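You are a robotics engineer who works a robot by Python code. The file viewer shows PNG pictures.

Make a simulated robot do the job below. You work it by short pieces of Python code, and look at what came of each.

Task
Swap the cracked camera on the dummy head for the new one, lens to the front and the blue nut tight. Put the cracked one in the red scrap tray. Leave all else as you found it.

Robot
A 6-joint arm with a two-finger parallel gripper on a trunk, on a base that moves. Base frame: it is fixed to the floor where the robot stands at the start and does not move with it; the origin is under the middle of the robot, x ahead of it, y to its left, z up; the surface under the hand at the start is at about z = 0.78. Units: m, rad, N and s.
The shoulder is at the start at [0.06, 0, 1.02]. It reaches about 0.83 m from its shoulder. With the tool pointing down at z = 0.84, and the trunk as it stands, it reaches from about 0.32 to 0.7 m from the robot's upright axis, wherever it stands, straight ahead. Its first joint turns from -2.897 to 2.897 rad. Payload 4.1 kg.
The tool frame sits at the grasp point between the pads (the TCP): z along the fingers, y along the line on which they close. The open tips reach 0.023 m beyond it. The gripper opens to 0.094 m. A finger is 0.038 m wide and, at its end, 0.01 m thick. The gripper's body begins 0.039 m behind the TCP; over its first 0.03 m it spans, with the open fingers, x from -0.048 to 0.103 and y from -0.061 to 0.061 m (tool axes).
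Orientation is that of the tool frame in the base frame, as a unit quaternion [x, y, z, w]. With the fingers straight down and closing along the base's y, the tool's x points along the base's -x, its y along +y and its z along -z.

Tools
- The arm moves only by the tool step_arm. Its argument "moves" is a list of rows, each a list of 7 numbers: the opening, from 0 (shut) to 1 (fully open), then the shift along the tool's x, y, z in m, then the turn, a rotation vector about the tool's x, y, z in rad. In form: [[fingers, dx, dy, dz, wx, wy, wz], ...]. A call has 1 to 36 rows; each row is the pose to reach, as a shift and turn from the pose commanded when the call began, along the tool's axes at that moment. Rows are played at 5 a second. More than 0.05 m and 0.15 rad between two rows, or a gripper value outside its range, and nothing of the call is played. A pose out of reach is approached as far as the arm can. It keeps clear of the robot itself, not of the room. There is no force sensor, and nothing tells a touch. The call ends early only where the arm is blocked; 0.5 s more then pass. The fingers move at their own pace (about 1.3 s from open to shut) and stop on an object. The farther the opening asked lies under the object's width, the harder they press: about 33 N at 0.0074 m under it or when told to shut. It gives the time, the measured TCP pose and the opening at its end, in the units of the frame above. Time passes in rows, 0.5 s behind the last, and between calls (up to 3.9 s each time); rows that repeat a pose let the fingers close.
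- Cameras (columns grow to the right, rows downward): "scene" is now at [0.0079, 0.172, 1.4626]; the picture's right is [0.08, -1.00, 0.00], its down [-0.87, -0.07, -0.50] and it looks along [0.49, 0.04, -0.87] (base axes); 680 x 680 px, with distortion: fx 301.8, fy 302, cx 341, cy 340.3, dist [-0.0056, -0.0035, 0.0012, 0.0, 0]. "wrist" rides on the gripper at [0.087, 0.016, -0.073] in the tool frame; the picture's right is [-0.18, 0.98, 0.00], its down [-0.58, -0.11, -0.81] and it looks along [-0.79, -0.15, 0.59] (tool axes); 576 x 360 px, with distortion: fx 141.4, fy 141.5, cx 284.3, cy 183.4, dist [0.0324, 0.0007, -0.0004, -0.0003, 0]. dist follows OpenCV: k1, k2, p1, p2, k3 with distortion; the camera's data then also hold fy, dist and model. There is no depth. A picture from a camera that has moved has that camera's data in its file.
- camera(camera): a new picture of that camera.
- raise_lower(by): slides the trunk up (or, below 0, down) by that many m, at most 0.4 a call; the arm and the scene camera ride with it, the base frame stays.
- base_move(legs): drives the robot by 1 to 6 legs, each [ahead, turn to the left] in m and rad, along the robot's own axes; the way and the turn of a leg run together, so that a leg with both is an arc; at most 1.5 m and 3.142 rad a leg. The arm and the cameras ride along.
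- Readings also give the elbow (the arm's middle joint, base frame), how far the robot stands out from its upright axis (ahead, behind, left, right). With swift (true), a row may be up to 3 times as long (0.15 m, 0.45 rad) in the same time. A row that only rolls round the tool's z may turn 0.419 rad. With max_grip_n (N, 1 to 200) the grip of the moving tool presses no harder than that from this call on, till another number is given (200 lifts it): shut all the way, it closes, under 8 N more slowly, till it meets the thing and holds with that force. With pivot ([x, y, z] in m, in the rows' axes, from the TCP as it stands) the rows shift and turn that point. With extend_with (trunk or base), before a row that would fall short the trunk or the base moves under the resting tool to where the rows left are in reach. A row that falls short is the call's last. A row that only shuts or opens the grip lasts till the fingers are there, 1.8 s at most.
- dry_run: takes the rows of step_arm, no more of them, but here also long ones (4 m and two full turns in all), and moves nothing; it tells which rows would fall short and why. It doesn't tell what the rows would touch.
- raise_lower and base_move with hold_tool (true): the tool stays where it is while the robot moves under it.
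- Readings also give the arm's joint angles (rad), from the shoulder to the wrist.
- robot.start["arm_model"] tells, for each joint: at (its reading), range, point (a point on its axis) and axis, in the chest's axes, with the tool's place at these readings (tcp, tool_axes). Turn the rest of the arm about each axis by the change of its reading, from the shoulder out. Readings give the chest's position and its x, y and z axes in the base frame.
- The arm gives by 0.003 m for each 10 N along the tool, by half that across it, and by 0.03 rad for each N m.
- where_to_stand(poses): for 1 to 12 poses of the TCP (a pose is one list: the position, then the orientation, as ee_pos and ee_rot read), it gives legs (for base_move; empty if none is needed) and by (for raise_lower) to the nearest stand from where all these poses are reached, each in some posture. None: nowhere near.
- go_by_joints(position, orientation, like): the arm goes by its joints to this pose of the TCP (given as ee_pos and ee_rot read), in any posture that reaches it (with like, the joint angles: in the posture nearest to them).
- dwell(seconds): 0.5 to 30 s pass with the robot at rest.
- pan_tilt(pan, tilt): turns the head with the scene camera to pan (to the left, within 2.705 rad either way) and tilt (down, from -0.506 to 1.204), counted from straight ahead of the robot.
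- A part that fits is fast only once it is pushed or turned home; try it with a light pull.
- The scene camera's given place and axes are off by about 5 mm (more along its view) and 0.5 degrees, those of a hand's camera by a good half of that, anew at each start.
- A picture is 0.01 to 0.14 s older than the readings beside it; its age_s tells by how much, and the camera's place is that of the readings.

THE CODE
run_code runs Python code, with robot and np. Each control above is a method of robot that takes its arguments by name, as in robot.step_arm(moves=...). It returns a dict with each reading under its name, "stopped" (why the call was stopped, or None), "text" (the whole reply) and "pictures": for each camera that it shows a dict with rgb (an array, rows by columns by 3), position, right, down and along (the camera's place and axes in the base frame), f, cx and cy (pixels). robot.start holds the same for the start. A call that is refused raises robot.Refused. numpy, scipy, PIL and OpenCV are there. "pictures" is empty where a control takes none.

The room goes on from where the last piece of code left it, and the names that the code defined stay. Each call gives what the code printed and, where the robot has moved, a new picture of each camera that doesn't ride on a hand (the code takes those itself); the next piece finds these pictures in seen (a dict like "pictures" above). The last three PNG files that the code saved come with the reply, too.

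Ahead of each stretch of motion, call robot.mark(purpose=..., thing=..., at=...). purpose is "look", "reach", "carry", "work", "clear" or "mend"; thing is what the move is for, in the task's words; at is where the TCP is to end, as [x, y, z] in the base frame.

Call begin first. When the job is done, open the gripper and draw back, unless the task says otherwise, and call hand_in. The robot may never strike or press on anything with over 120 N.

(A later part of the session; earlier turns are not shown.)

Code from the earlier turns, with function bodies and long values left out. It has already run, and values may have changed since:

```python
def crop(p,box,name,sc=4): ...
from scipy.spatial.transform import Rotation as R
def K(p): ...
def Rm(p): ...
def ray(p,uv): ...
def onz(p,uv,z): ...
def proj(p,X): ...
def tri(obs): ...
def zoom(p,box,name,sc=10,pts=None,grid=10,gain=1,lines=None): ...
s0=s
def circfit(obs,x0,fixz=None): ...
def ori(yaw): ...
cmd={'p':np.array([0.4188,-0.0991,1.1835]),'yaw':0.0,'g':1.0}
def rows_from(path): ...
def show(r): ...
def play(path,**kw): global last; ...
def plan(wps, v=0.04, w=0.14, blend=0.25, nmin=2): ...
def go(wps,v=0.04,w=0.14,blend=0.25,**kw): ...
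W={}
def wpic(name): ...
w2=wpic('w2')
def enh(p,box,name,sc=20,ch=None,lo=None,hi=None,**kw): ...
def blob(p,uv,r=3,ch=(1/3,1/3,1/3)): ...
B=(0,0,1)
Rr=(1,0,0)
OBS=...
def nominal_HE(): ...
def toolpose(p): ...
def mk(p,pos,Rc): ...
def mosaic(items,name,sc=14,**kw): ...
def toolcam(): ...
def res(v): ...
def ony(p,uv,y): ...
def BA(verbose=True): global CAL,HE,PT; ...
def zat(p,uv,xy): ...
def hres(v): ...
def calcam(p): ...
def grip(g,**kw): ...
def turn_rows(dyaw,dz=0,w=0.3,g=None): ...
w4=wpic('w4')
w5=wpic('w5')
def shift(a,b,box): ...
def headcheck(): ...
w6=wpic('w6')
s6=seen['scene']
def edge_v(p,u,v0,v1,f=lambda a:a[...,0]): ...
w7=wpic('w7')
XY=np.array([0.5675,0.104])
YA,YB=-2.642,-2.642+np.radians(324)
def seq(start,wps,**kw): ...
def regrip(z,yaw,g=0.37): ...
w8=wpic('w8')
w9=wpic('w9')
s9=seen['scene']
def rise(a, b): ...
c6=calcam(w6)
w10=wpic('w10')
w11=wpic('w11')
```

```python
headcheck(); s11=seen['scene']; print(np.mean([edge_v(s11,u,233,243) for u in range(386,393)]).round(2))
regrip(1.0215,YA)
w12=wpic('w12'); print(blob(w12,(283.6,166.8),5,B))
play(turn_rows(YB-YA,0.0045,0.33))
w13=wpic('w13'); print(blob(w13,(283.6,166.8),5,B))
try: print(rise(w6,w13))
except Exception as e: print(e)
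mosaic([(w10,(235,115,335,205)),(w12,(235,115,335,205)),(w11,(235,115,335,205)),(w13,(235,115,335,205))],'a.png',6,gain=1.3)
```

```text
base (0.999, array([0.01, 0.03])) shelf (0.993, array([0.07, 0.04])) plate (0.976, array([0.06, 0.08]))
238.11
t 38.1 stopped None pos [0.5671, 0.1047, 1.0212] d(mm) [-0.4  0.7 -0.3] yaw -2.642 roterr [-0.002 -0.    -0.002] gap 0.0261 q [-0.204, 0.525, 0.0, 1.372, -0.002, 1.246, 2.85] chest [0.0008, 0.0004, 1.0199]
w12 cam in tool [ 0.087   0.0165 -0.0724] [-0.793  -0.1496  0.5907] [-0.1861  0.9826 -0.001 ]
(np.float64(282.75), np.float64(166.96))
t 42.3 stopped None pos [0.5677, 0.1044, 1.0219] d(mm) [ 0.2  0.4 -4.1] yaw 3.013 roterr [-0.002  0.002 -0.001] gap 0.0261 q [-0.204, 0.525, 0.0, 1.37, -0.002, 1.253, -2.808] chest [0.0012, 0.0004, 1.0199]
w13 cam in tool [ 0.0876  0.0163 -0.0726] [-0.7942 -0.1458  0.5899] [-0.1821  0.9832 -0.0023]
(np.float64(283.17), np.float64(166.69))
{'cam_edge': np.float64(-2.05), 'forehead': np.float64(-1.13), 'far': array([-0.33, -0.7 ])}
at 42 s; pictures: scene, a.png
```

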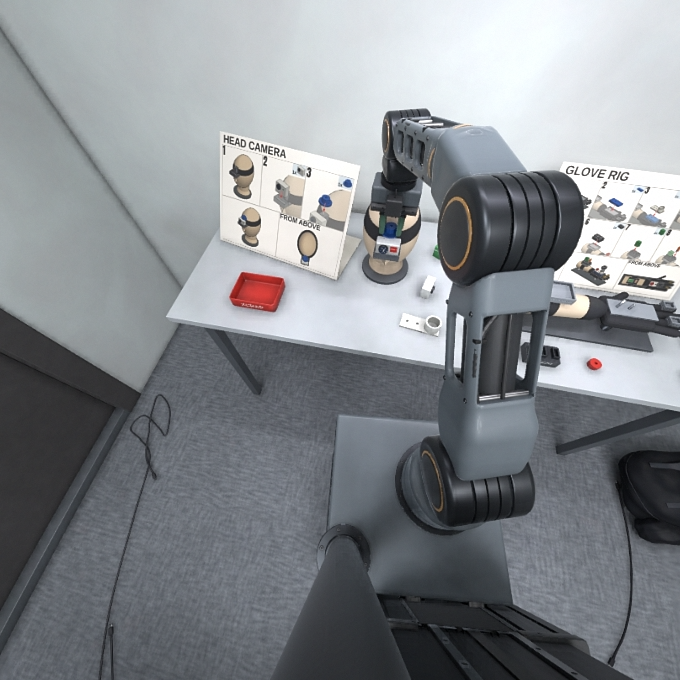

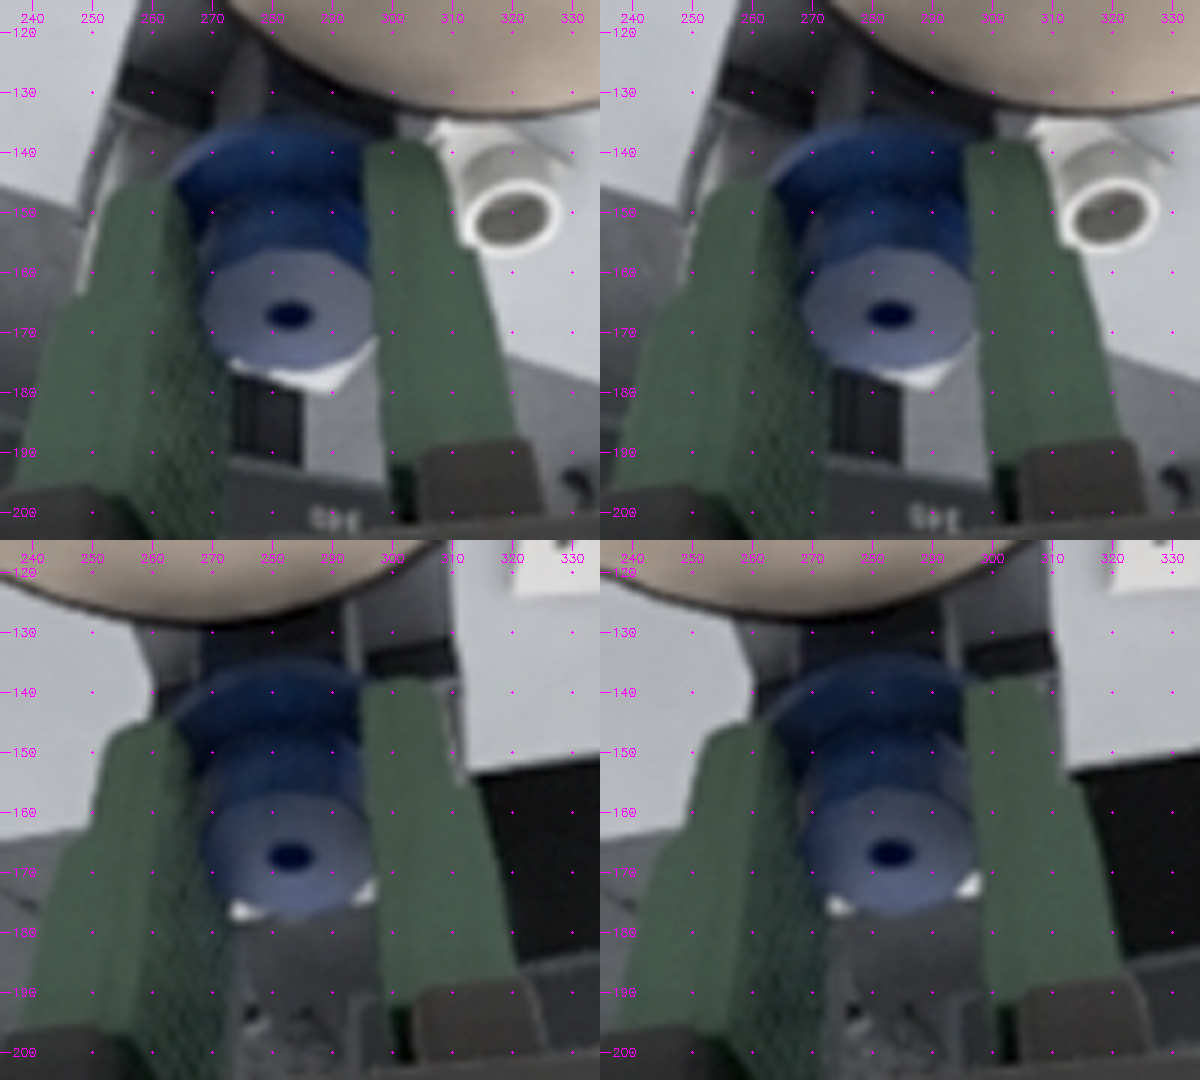

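```python
headcheck(); s13=seen['scene']; print(np.mean([edge_v(s13,u,233,243) for u in range(386,393)]).round(2))
regrip(1.0222,YA)
w14=wpic('w14'); print(blob(w14,(283.6,166.8),5,B))
play(turn_rows(YB-YA,0.0045,0.33))
w15=wpic('w15'); print(blob(w15,(283.6,166.8),5,B))
try: print(rise(w6,w15))
except Exception as e: print(e)
mosaic([(w12,(235,115,335,205)),(w14,(235,115,335,205)),(w13,(235,115,335,205)),(w15,(235,115,335,205))],'a.png',6,gain=1.3)
```

```text
base (0.999, array([ 0.05, -0.01])) shelf (0.994, array([0.12, 0.  ])) plate (0.977, array([0.08, 0.03]))
237.76
t 47.3 stopped None pos [0.5672, 0.1042, 1.0231] d(mm) [-0.3  0.2  0.9] yaw -2.642 roterr [-0.002 -0.     0.004] gap 0.0267 q [-0.204, 0.522, 0.0, 1.374, -0.002, 1.246, 2.843] chest [0.0008, 0.0004, 1.0199]
w14 cam in tool [ 0.0873  0.0171 -0.0717] [-0.793  -0.1503  0.5903] [-1.858e-01  9.826e-01  7.000e-04]
(np.float64(282.75), np.float64(166.49))
t 51.5 stopped None pos [0.5673, 0.1052, 1.0257] d(mm) [-0.2  1.2 -1. ] yaw 3.013 roterr [ 0.     0.002 -0.001] gap 0.0267 q [-0.202, 0.52, 0.0, 1.361, 0.0, 1.262, -2.812] chest [0.0008, 0.0004, 1.0199]
w15 cam in tool [ 0.0879  0.0183 -0.0728] [-0.7935 -0.146   0.5908] [-0.182   0.9833 -0.0013]
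(np.float64(283.02), np.float64(166.31))
{'cam_edge': np.float64(0.86), 'forehead': np.float64(-2.84), 'far': array([-0.33, -2.39])}
at 51 s; pictures: scene, a.png
```

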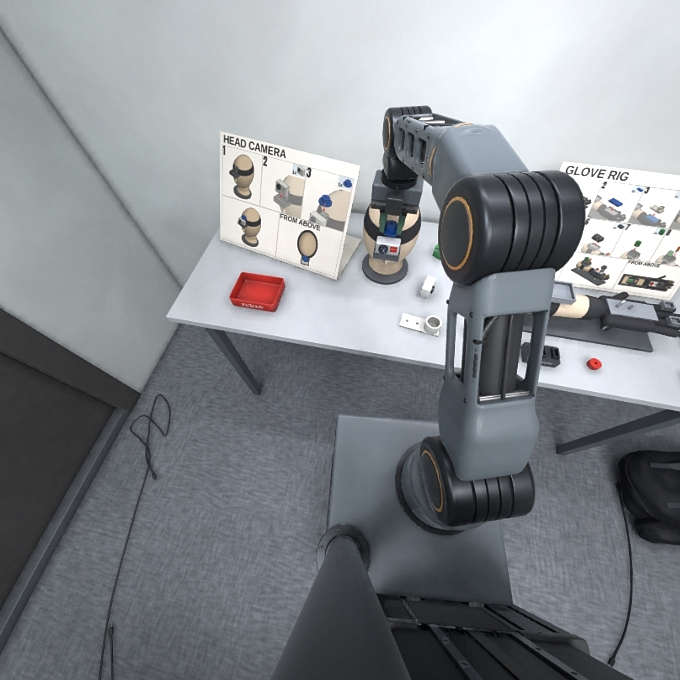

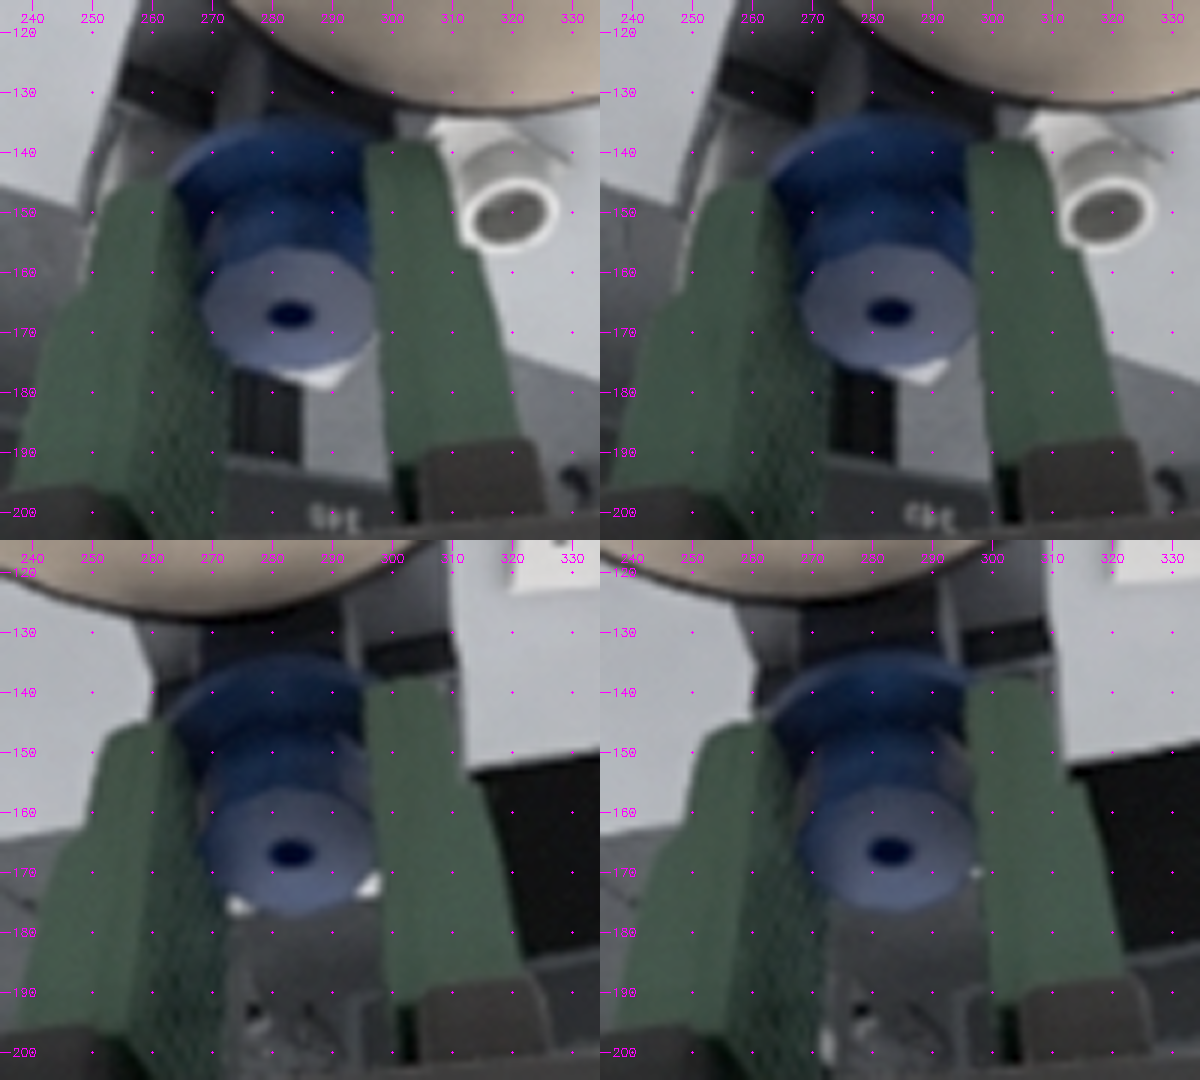

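```python
for n in W:
    if int(n[1:])>=4: W[n]['free']=0
W['w15']['free']=1
def addblobs(n,keys):
    c=calcam(W[n])
    for k,r,ch in keys:
        uv=proj(c,PT[k])[0]; b=blob(W[n],uv,r,ch); print(n,k,uv.round(1),b); OBS[k][n]=b
G=(1/3,1/3,1/3)
addblobs('w5',[('h1',3.5,G),('h2',3.5,G),('y1',2.2,Rr)])
addblobs('w15',[('h1',3,G),('h2',3,G),('y1',3,Rr)])
o=BA(['nut','h1','h2','y1','plateC1','cardBR']); cs=CAL['s0']
print('edge',[onz(cs,uv,0.78).round(3) for uv in [(167,317),(300,341),(450,367)]])
zoom(w15,(100,110,205,175),'a.png',10)
zoom(w15,(310,0,410,135),'b.png',8)
zoom(w5,(170,45,240,125),'c.png',12)
```

```text
w5 h1 [212.2  73. ] (np.float64(212.03), np.float64(73.92))
w5 h2 [204.   84.8] (np.float64(204.26), np.float64(85.59))
w5 y1 [182.9 135.4] (np.float64(183.69), np.float64(136.31))
w15 h1 [328.1 112.5] (np.float64(328.22), np.float64(112.64))
w15 h2 [341.1 112. ] (np.float64(341.31), np.float64(111.54))
w15 y1 [414.3 100.3] (np.float64(415.49), np.float64(98.73))
HE [ 1.8  1.6 -0.5 -4.8  0.4 -0.7] +- [1.  0.6 0.5 1.4 2.2 3.1] scene [-1.9 -2.7  7.1  8.   4.6 -7.7] cost 16.4
nut [0.5679 0.1034 1.0061] [0.5 0.4 1. ] {'s0': (-0.0, 0.0), 'w0': (-0.0, -0.0), 'w1': (-0.0, 0.0), 'w2': (0.0, -0.1), 'w3': (-0.0, 0.1)}
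y1 [ 0.4462 -0.1281  0.7981] [0.9 1.  1.6] {'s0': (0.1, 0.1), 'w0': (-0.1, 0.0), 'w1': (0.2, 0.2), 'w2': (0.2, 0.2), 'w3': (0.2, -0.2), 'w5': (-0.3, -0.2), 'w15': (-0.2, 0.2)}
h1 [0.4674 0.0314 0.785 ] [0.6 0.6 1.7] {'s0': (-0.0, -0.2), 'w0': (0.1, -0.0), 'w1': (-0.1, -0.2), 'w5': (0.1, 0.0), 'w15': (0.1, -0.2)}
h2 [0.4602 0.0041 0.7848] [0.7 0.6 1.7] {'s0': (0.0, 0.1), 'w0': (0.1, 0.0), 'w1': (0.0, 0.0), 'w5': (-0.0, 0.0), 'w15': (0.0, -0.0)}
plateC1 [0.4517 0.052  0.7832] [0.8 0.8 2.8] {'w0': (-0.0, 0.0), 'w1': (0.0, -0.0)}
cardBR [0.597  0.2334 0.7863] [1.5 1.4 3.4] {'s0': (-0.4, 0.2), 'w0': (0.5, 0.1), 'w1': (-0.4, 0.1)}
tool-cmd {'w0': [-0.3, -0.3, 0.3], 'w1': [-0.8, -0.7, -1.1], 'w2': [0.6, -0.1, 0.0], 'w3': [0.1, -0.1, -1.0], 'w5': [-0.4, 0.6, -1.2], 'w15': [-0.4, 0.1, -0.8]}
edge [array([0.436, 0.691, 0.78 ]), array([0.386, 0.311, 0.78 ]), array([ 0.338, -0.073,  0.78 ])]
at 51 s; pictures: a.png, b.png, c.png
```

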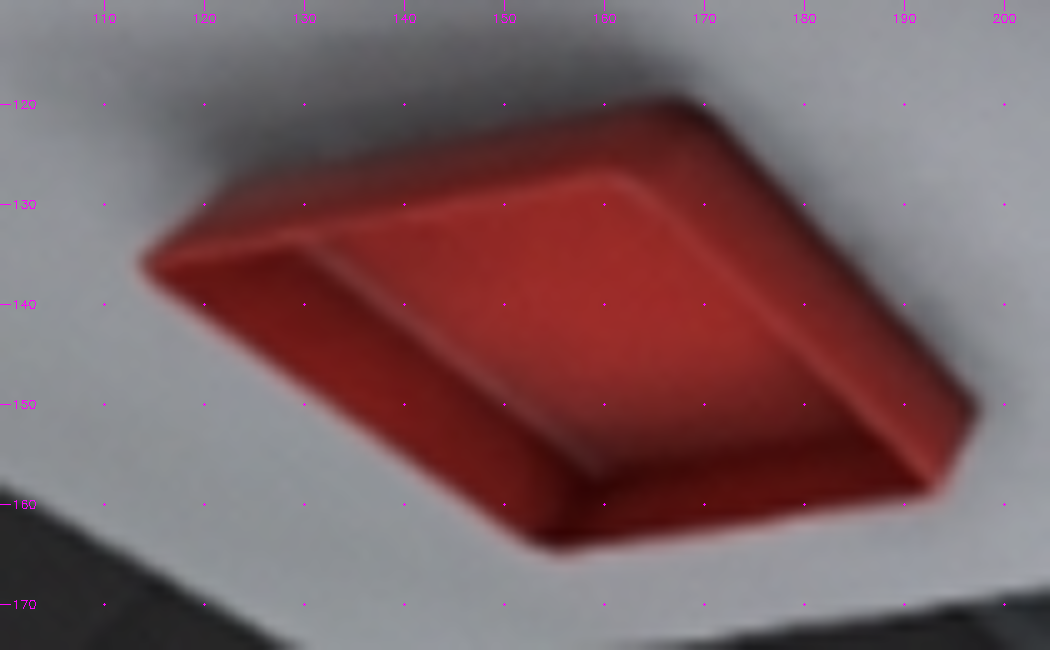

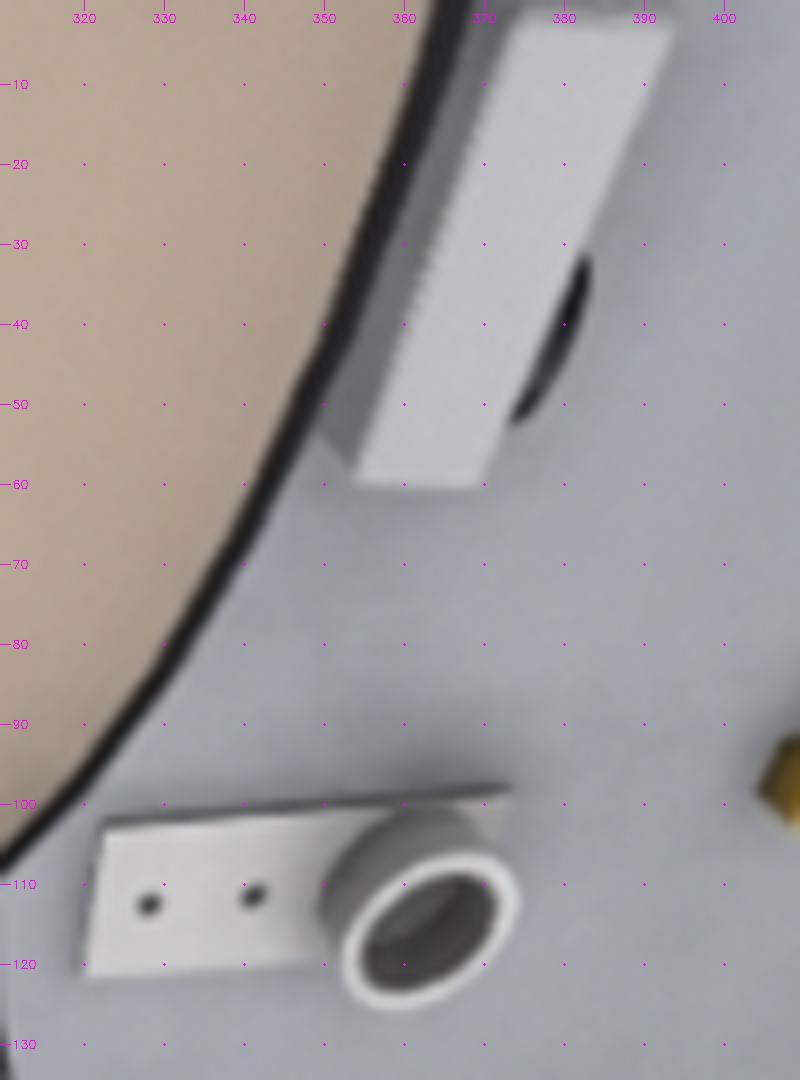

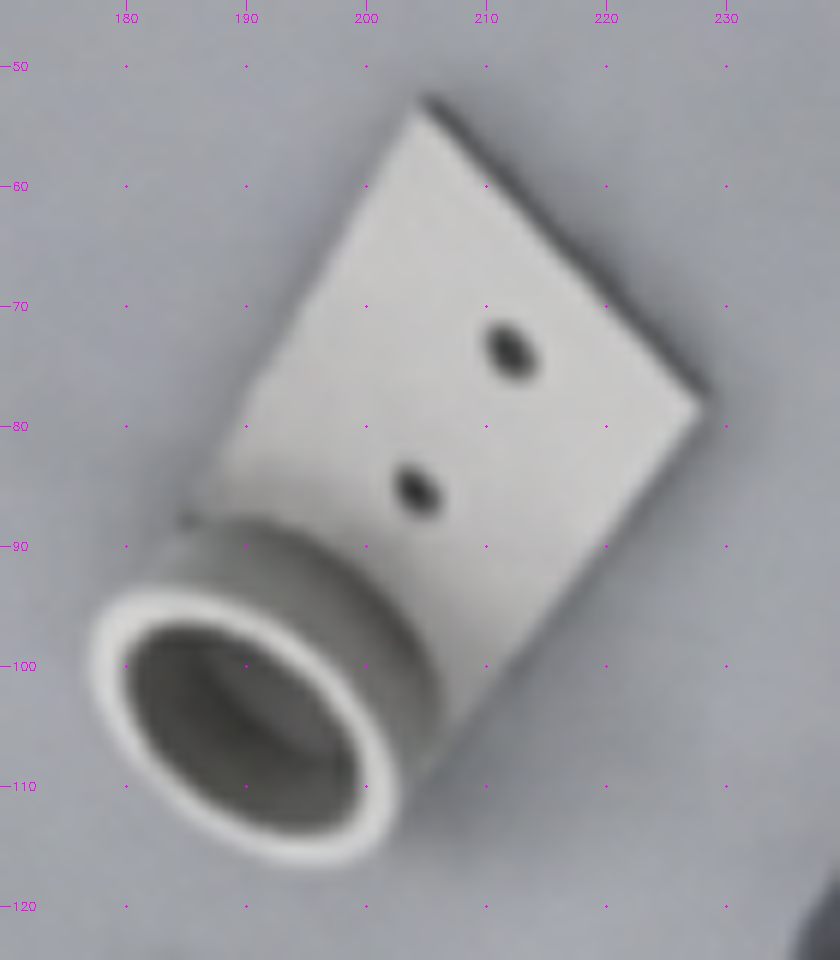

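```python
for n,a,b in [('TL far',(241.3,271.3),(113.3,136)),('TR far',(283,277.3),(161,127)),('near R',(273.5,304.5),(193.5,158.8)),('near L',(228.5,297),(154.5,165))]:
    print(n,tri([(cs,a),(CAL['w15'],b)]))
NS=np.array([0.470,0.255]); YN=YB-np.radians(108)
robot.mark(purpose='carry',thing='blue nut',at=[*NS,0.809])
p=cmd['p'].copy()
path=plan([(p+[0,0,0.022],YB,0)],v=0.01)[:-1]
path+=seq(path[-1],[(p+[0,0,0.04],YB-0.05,0),((0.48,0.235,1.045),YB-1.1,0),((*NS,0.90),YN,0),((*NS,0.822),YN,0)],v=0.042,w=0.145)
path+=[((*NS,z),YN,0) for z in (0.815,0.811,0.8092)]
print(len(path)); print(robot.dry_run(moves=rows_from(path))['text'])
play(path)
w16=wpic('w16'); print(blob(w16,(283.6,166.8),5,B)); crop(w16,(0,0,576,360),'a.png',2); zoom(w16,(235,115,335,205),'b.png',8,gain=1.3)
```

```text
TL far (array([0.57792085, 0.50162864, 0.81807666]), [array([0.6 , 0.83]), array([-1.87,  0.2 ])])
TR far (array([0.56460163, 0.37930802, 0.81886804]), [array([0.31, 0.34]), array([-0.75,  0.08])])
near R (array([0.4707356 , 0.38955068, 0.81775884]), [array([0.16, 0.15]), array([-0.24,  0.05])])
near L (array([0.48426069, 0.51350054, 0.81790173]), [array([0.95, 1.1 ]), array([-1.74,  0.41])])
23
every row is in reach
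t 56.4 stopped None pos [0.4699, 0.2548, 0.8103] d(mm) [-0.1 -0.2  1.1] yaw 1.128 roterr [-0.005  0.004  0.004] gap 0.0267 q [-0.557, 0.756, 0.0, 1.691, 0.0, 0.7, -0.574] chest [0.0008, 0.0004, 1.0199]
w16 cam in tool [ 0.0882  0.0164 -0.0709] [-0.7934 -0.1483  0.5905] [-0.185   0.9827 -0.0016]
(np.float64(282.77), np.float64(167.04))
at 56 s; pictures: scene, a.png, b.png
```

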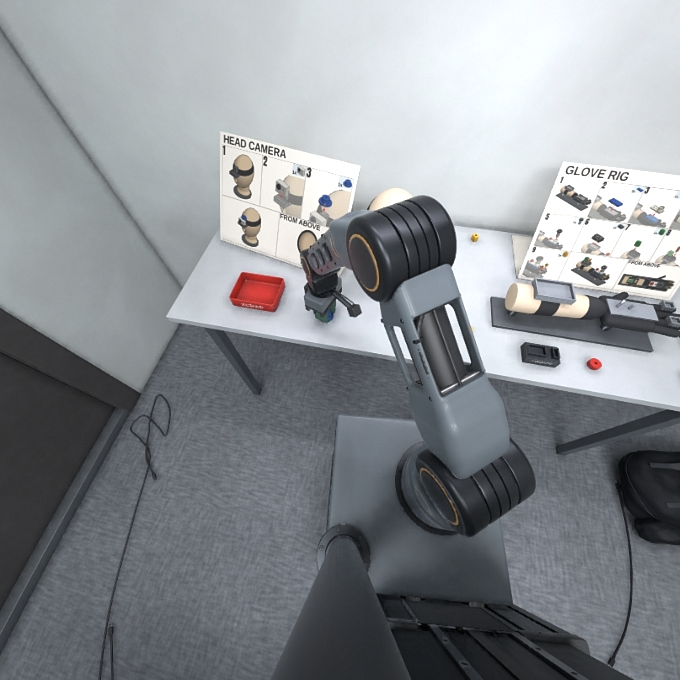

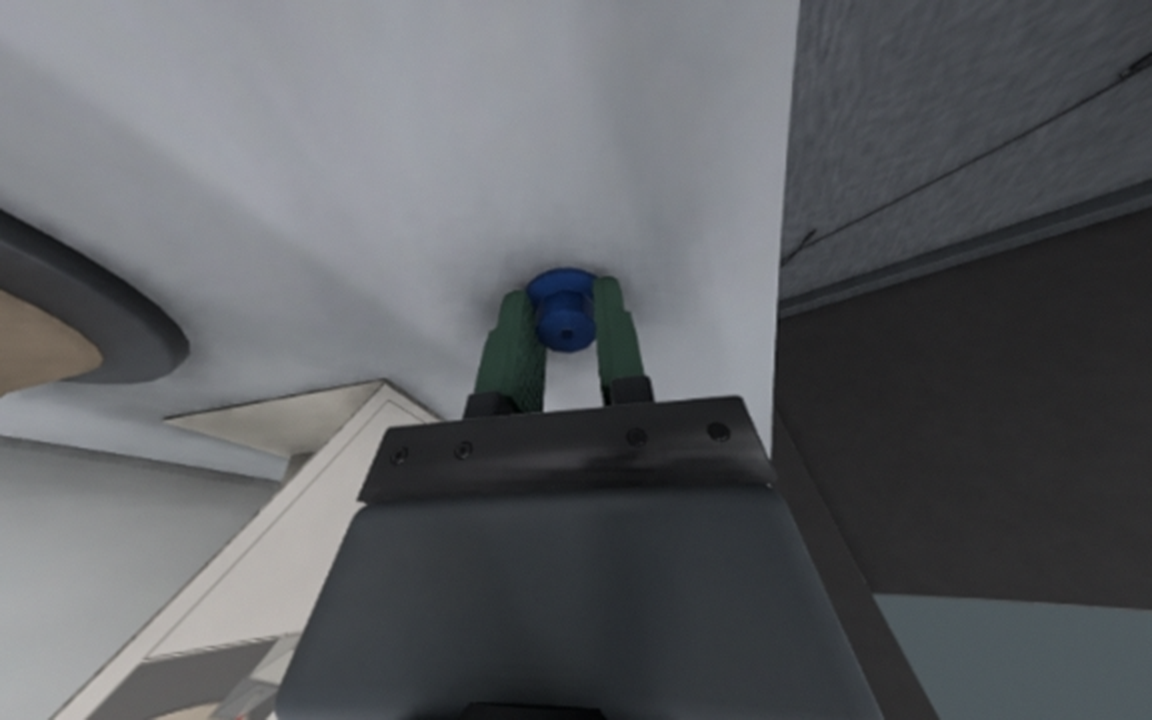

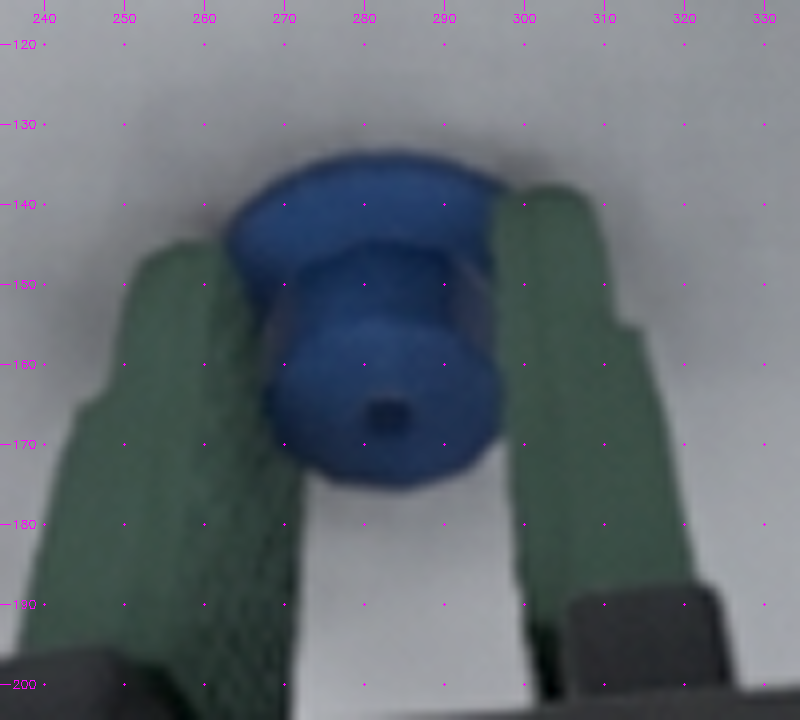

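```python
robot.mark(purpose='clear',thing='blue nut',at=[*NS,0.85])
grip(0.42)
w17=wpic('w17'); print(blob(w17,(283.6,166.8),5,B), shift(w16,w17,(272,132,293,177)))
OC=np.array([0.5432,0.107]); YC=-0.127
robot.mark(purpose='reach',thing='cracked camera',at=[*OC,0.992])
path=plan([((*NS,0.86),YN,0.45),((0.47,0.245,1.0),0.6,0.7),((0.50,0.17,1.06),0.1,0.78),((*OC,1.055),YC,0.78),((*OC,1.025),YC,0.78)],v=0.042,w=0.14)
print(len(path)); play(path)
w18=wpic('w18'); crop(w18,(0,0,576,360),'a.png',2); zoom(w18,(225,85,345,205),'b.png',8,gain=1.3)
```

```text
t 57.2 stopped None pos [0.4698, 0.2551, 0.8102] d(mm) [-0.2  0.1  1. ] yaw 1.128 roterr [-0.003 -0.007  0.004] gap 0.0399 q [-0.557, 0.752, 0.0, 1.7, -0.007, 0.688, -0.569] chest [0.0008, 0.0004, 1.0199]
w17 cam in tool [ 0.0885  0.0148 -0.0712] [-0.7916 -0.1485  0.5927] [-1.849e-01  9.827e-01 -7.000e-04]
(np.float64(282.75), np.float64(166.23)) (0.96, array([ 0.38, -0.42]))
13
t 60.4 stopped None pos [0.5429, 0.1064, 1.0241] d(mm) [-0.3 -0.6 -0.9] yaw -0.127 roterr [ 0.002  0.002 -0.001] gap 0.0733 q [-0.216, 0.442, 0.0, 1.491, 0.002, 1.211, 0.34] chest [0.0008, 0.0005, 1.0199]
w18 cam in tool [ 0.0882  0.0154 -0.0728] [-0.7935 -0.1476  0.5904] [-1.826e-01  9.832e-01  2.000e-04]
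at 60 s; pictures: scene, a.png, b.png
```

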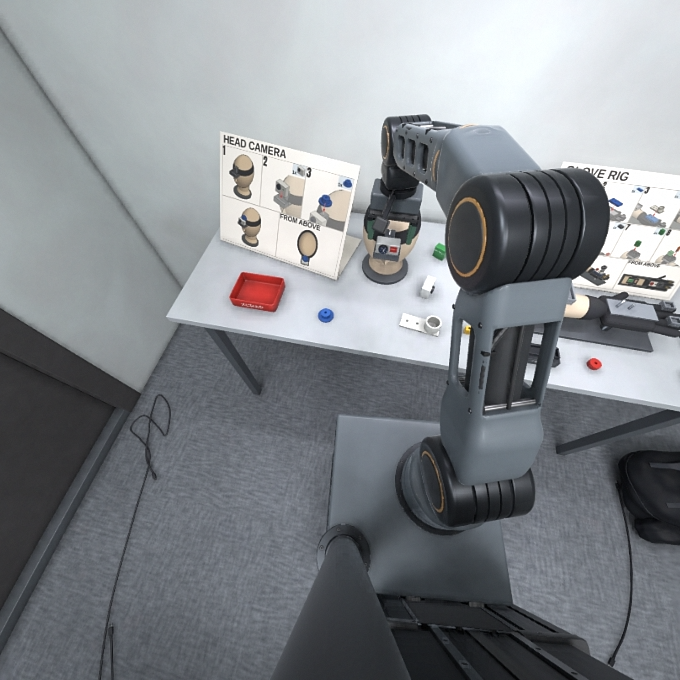

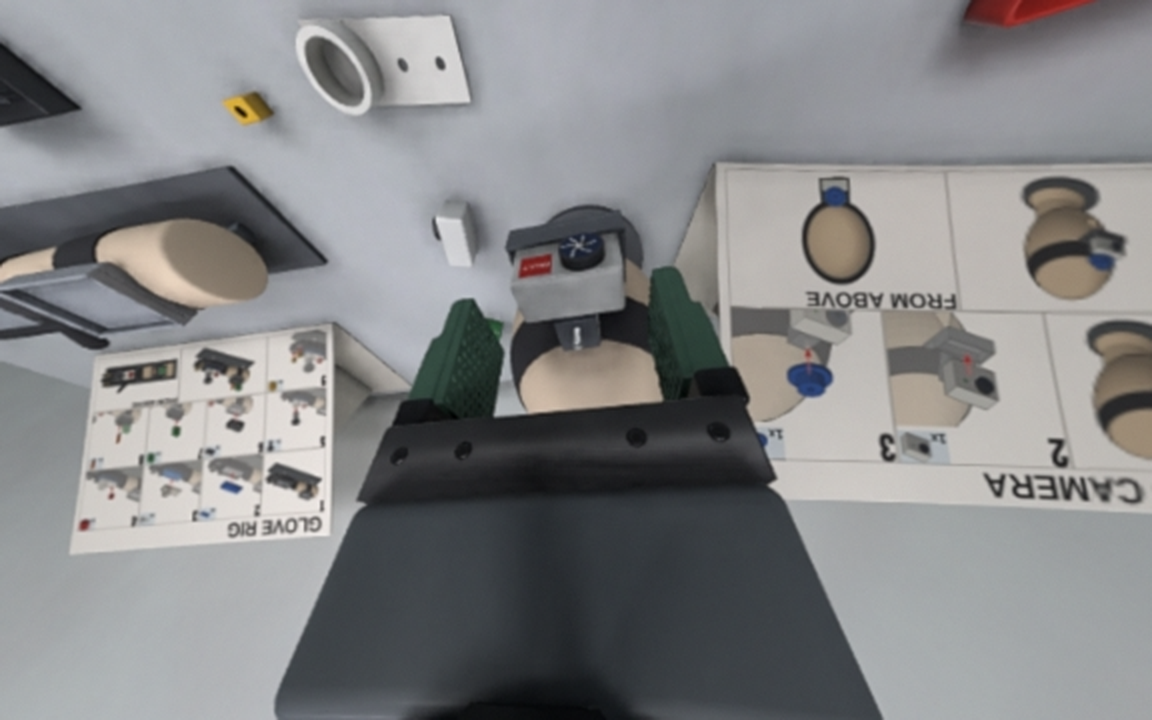

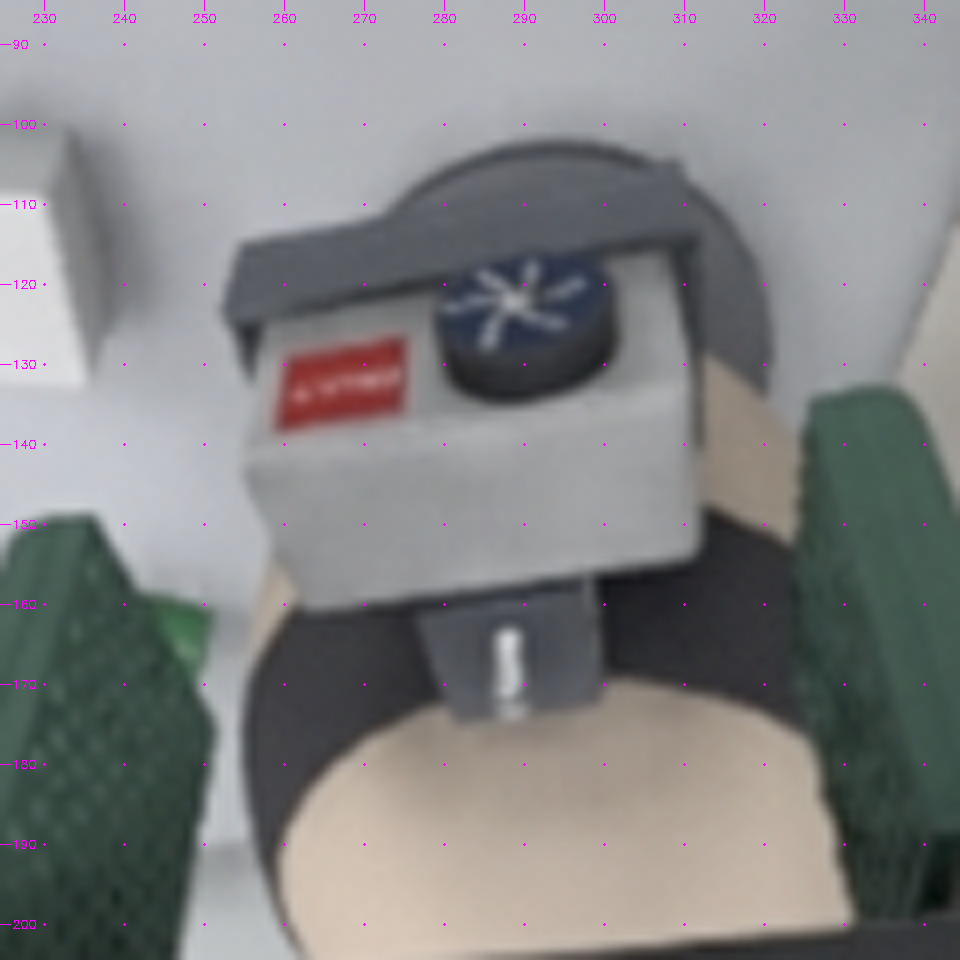

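```python
addblobs('w18',[('h1',4.5,G),('h2',4.5,G),('y1',3.5,Rr)])
OBS['cardBR']['w18']=(358.2,81.3)
OBS['crack']={'w18':(288.8,122.2),'w1':(295.6,69.2),'w5':(248.7,107.3),'w0':(398.6,116.8)}
o=BA(['nut','crack','cardBR']); c18=CAL['w18']; c5=CAL['w5']; c1=CAL['w1']; c2=CAL['w2']; N=PT['nut'].copy()
print('stud top',zat(c18,(288.6,172.8),N),'base',zat(c18,(288,165),N))
def boxlines(c,yaw,dims,zt):
    t,w,h=dims; Rz=R.from_euler('z',yaw); cs_=[np.r_[c,zt]+Rz.apply([sx*t/2,sy*w/2,-k*h]) for k in (0,1) for sx,sy in((-1,-1),(-1,1),(1,1),(1,-1))]
    return np.array(cs_)
def drawbox(p,Bx):
    E=[(0,1),(1,2),(2,3),(3,0),(4,5),(5,6),(6,7),(7,4),(0,4),(1,5),(2,6),(3,7)]
    return [proj(p,np.linspace(Bx[a],Bx[b],6)) for a,b in E]
Bx=boxlines(OC,YC,(0.0245,0.053,0.033),0.988)
zoom(w18,(245,100,325,180),'a.png',12,gain=1.2,lines=drawbox(c18,Bx))
zoom(w5,(225,70,305,160),'b.png',11,gain=1.2,lines=drawbox(c5,Bx))
zoom(w2,(228,78,300,155),'c.png',12,gain=1.2,lines=drawbox(c2,Bx))
```

```text
w18 h1 [219.1  31.3] (np.float64(219.65), np.float64(31.33))
w18 h2 [200.3  32.2] (np.float64(200.82), np.float64(32.05))
w18 y1 [120.2  56.1] (np.float64(119.97), np.float64(55.46))
HE [ 1.8  1.4 -0.5 -4.8  0.6 -1.3] +- [0.9 0.6 0.5 1.3 2.1 3. ] scene [-2.3 -2.7  7.3  8.1  4.4 -7.3] cost 21.4
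nut [0.5678 0.1036 1.0062] [0.4 0.4 0.9] {'s0': (-0.0, 0.0), 'w0': (-0.0, 0.0), 'w1': (-0.1, 0.0), 'w2': (0.0, -0.1), 'w3': (-0.0, 0.1)}
cardBR [0.5971 0.234  0.7863] [1.5 1.3 3.4] {'s0': (-0.5, 0.1), 'w0': (0.6, 0.2), 'w1': (-0.1, 0.1), 'w18': (-0.4, -0.1)}
crack [0.5252 0.1172 0.9763] [0.6 0.5 1.2] {'w18': (-0.0, -0.1), 'w1': (0.2, -0.4), 'w5': (0.2, 0.5), 'w0': (-0.0, -0.2)}
tool-cmd {'w0': [-0.3, -0.3, 0.3], 'w1': [-0.9, -0.4, -0.9], 'w2': [0.6, -0.0, -0.0], 'w3': [0.0, -0.1, -0.9], 'w5': [-0.0, 0.5, -0.9], 'w15': [-0.4, 0.1, -0.8], 'w18': [-0.7, -0.9, -1.0]}
stud top [0.56794083 0.10397358 0.9980618 ] base [0.56783316 0.10357882 0.98653544]
at 60 s; pictures: a.png, b.png, c.png
```

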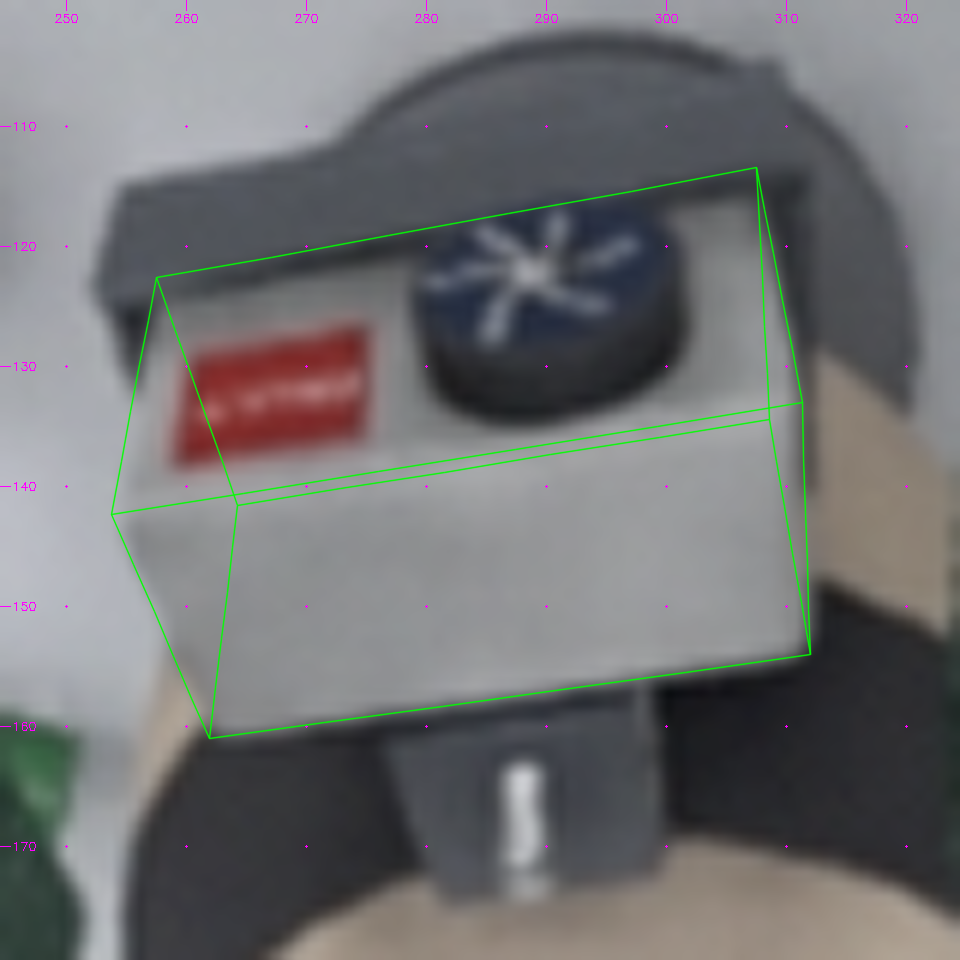

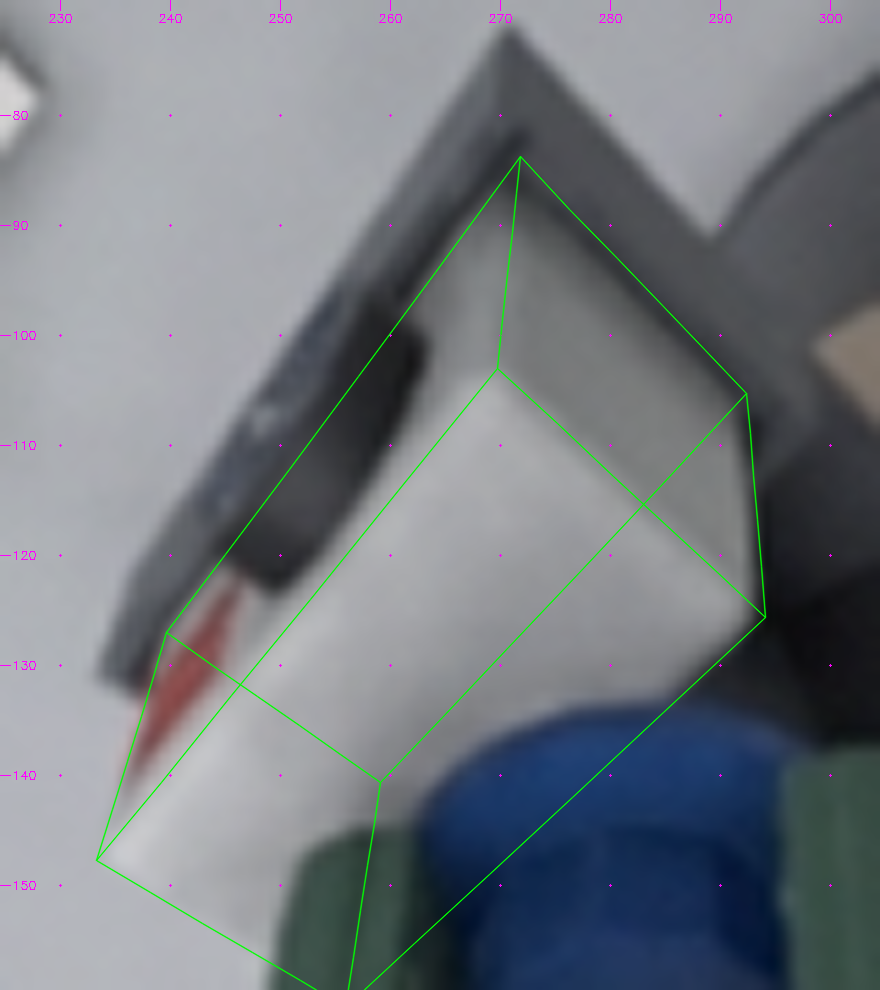

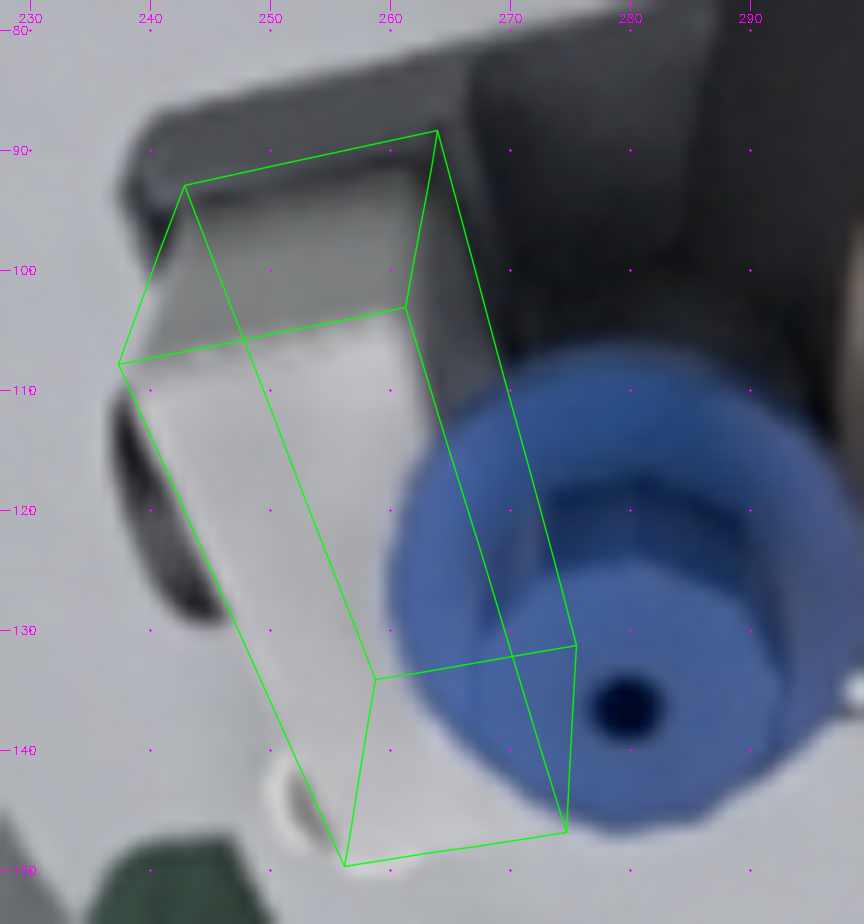

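```python
OC=np.array([0.5438,0.107])
go([((*OC,0.993),YC,0.70)],v=0.014)
w19=wpic('w19')
grip(0.0)
w20=wpic('w20')
c20=calcam(w20); Bx=boxlines((0.5437,0.1068),YC,(0.024,0.052,0.033),0.989)
zoom(w19,(235,115,335,205),'a.png',10,gain=1.2,lines=drawbox(calcam(w19),Bx))
zoom(w20,(235,115,335,205),'b.png',10,gain=1.2)
print(shift(w19,w20,(262,140,305,185)))
```

```text
t 61.7 stopped None pos [0.543, 0.1064, 0.9925] d(mm) [-0.8 -0.6 -0.5] yaw -0.127 roterr [ 0.002 -0.     0.003] gap 0.0663 q [-0.218, 0.476, 0.0, 1.536, 0.002, 1.129, 0.342] chest [0.0008, 0.0004, 1.0199]
w19 cam in tool [ 0.087   0.017  -0.0723] [-0.7921 -0.1504  0.5915] [-1.862e-01  9.825e-01  5.000e-04]
t 62.7 stopped None pos [0.543, 0.1066, 0.9925] d(mm) [-0.8 -0.4 -0.5] yaw -0.127 roterr [0.    0.    0.003] gap 0.0536 q [-0.218, 0.476, 0.0, 1.536, 0.0, 1.129, 0.342] chest [0.0008, 0.0004, 1.0199]
w20 cam in tool [ 0.0871  0.017  -0.0723] [-0.7923 -0.15    0.5915] [-1.863e-01  9.825e-01 -4.000e-04]
(0.985, array([-0.59, -0.02]))
at 63 s; pictures: scene, a.png, b.png
```

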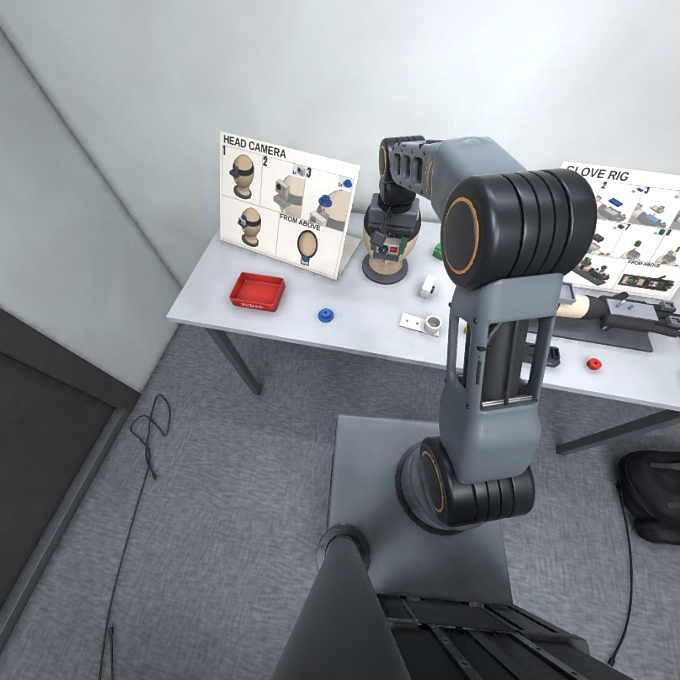

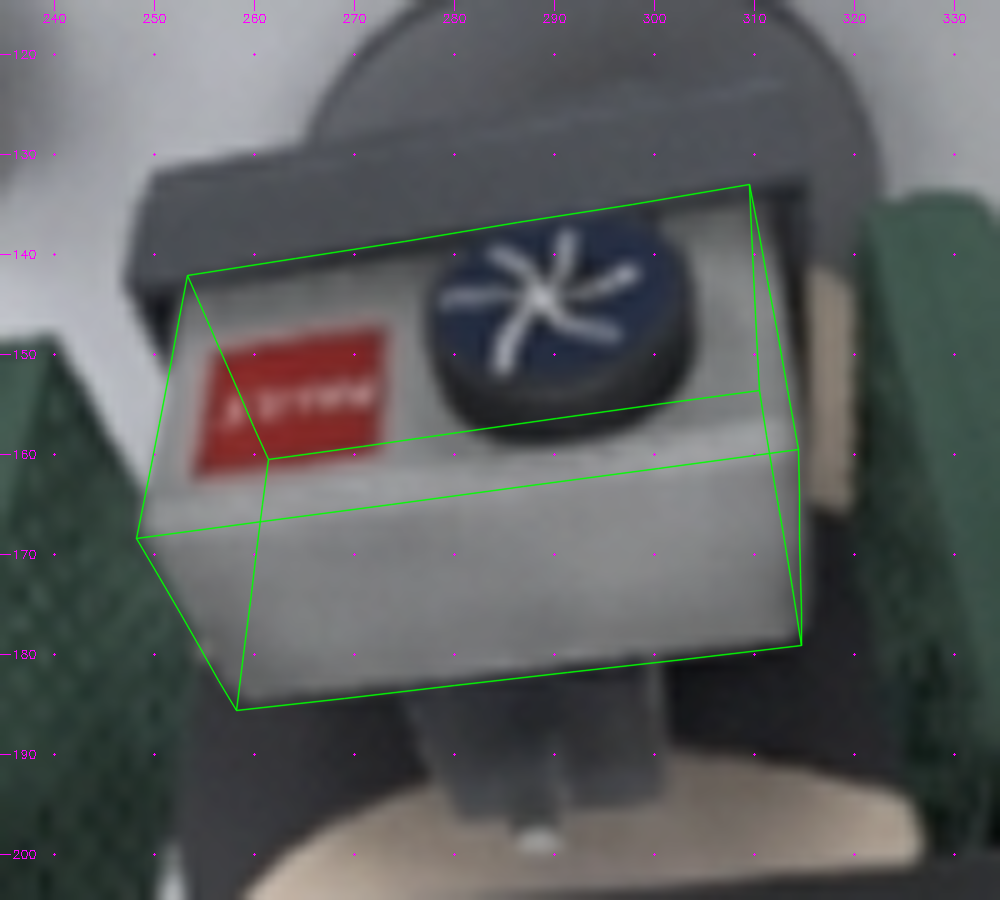

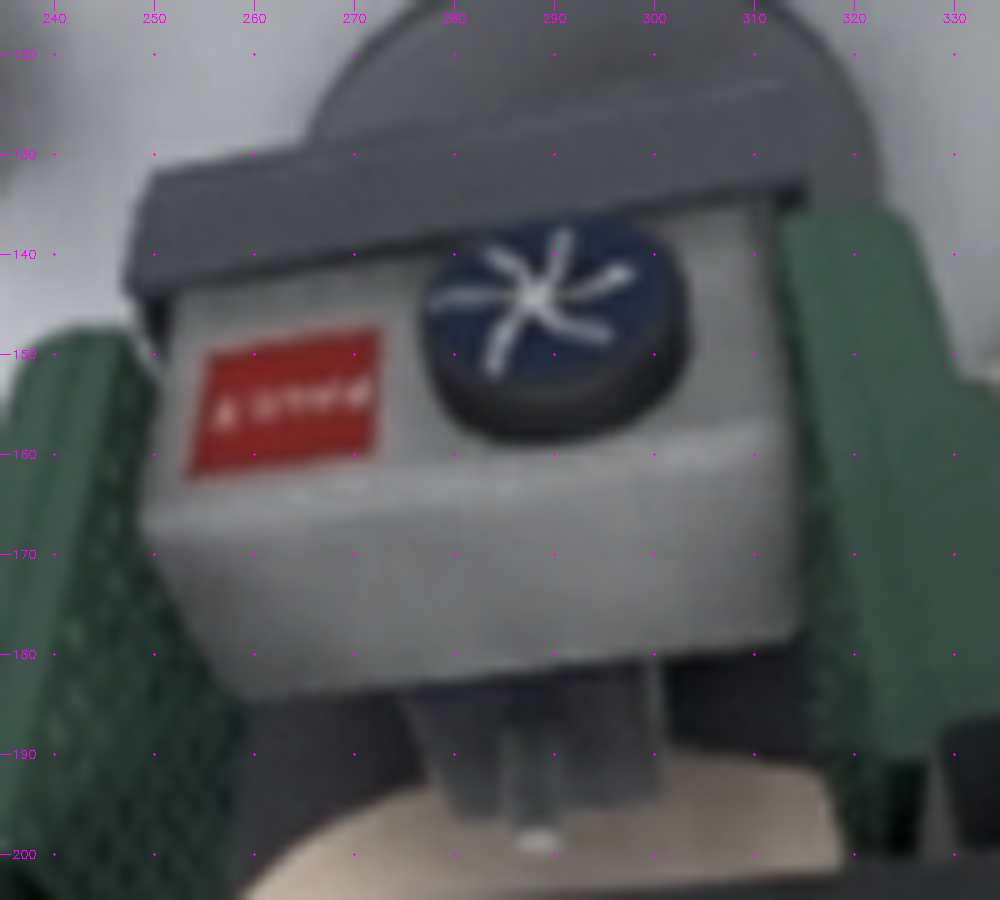

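```python
TR=np.array([0.518,0.445]); YT=-0.11
robot.mark(purpose='carry',thing='cracked camera',at=[*TR,0.821])
go([((*OC,1.030),YC,0)],v=0.009)
w21=wpic('w21'); print(shift(w20,w21,(255,143,305,180)))
zoom(w21,(235,90,335,205),'a.png',9,gain=1.4)
path=plan([((0.53,0.14,1.05),YC,0),((0.50,0.30,1.02),YT,0),((*TR,0.93),YT,0),((*TR,0.835),YT,0)],v=0.042)+[((*TR,0.82),YT,0)]
print(robot.dry_run(moves=rows_from(path))['text'])
```

```text
t 64.3 stopped None pos [0.5442, 0.107, 1.0301] d(mm) [0.4 0.  0.1] yaw -0.127 roterr [0.    0.    0.003] gap 0.0536 q [-0.218, 0.44, 0.0, 1.475, 0.0, 1.227, 0.342] chest [0.0009, 0.0004, 1.0199]
w21 cam in tool [ 0.0884  0.016  -0.0721] [-0.7925 -0.1493  0.5914] [-1.847e-01  9.828e-01  6.000e-04]
(0.942, array([0.02, 0.09]))
every row is in reach
at 64 s; pictures: scene, a.png
```

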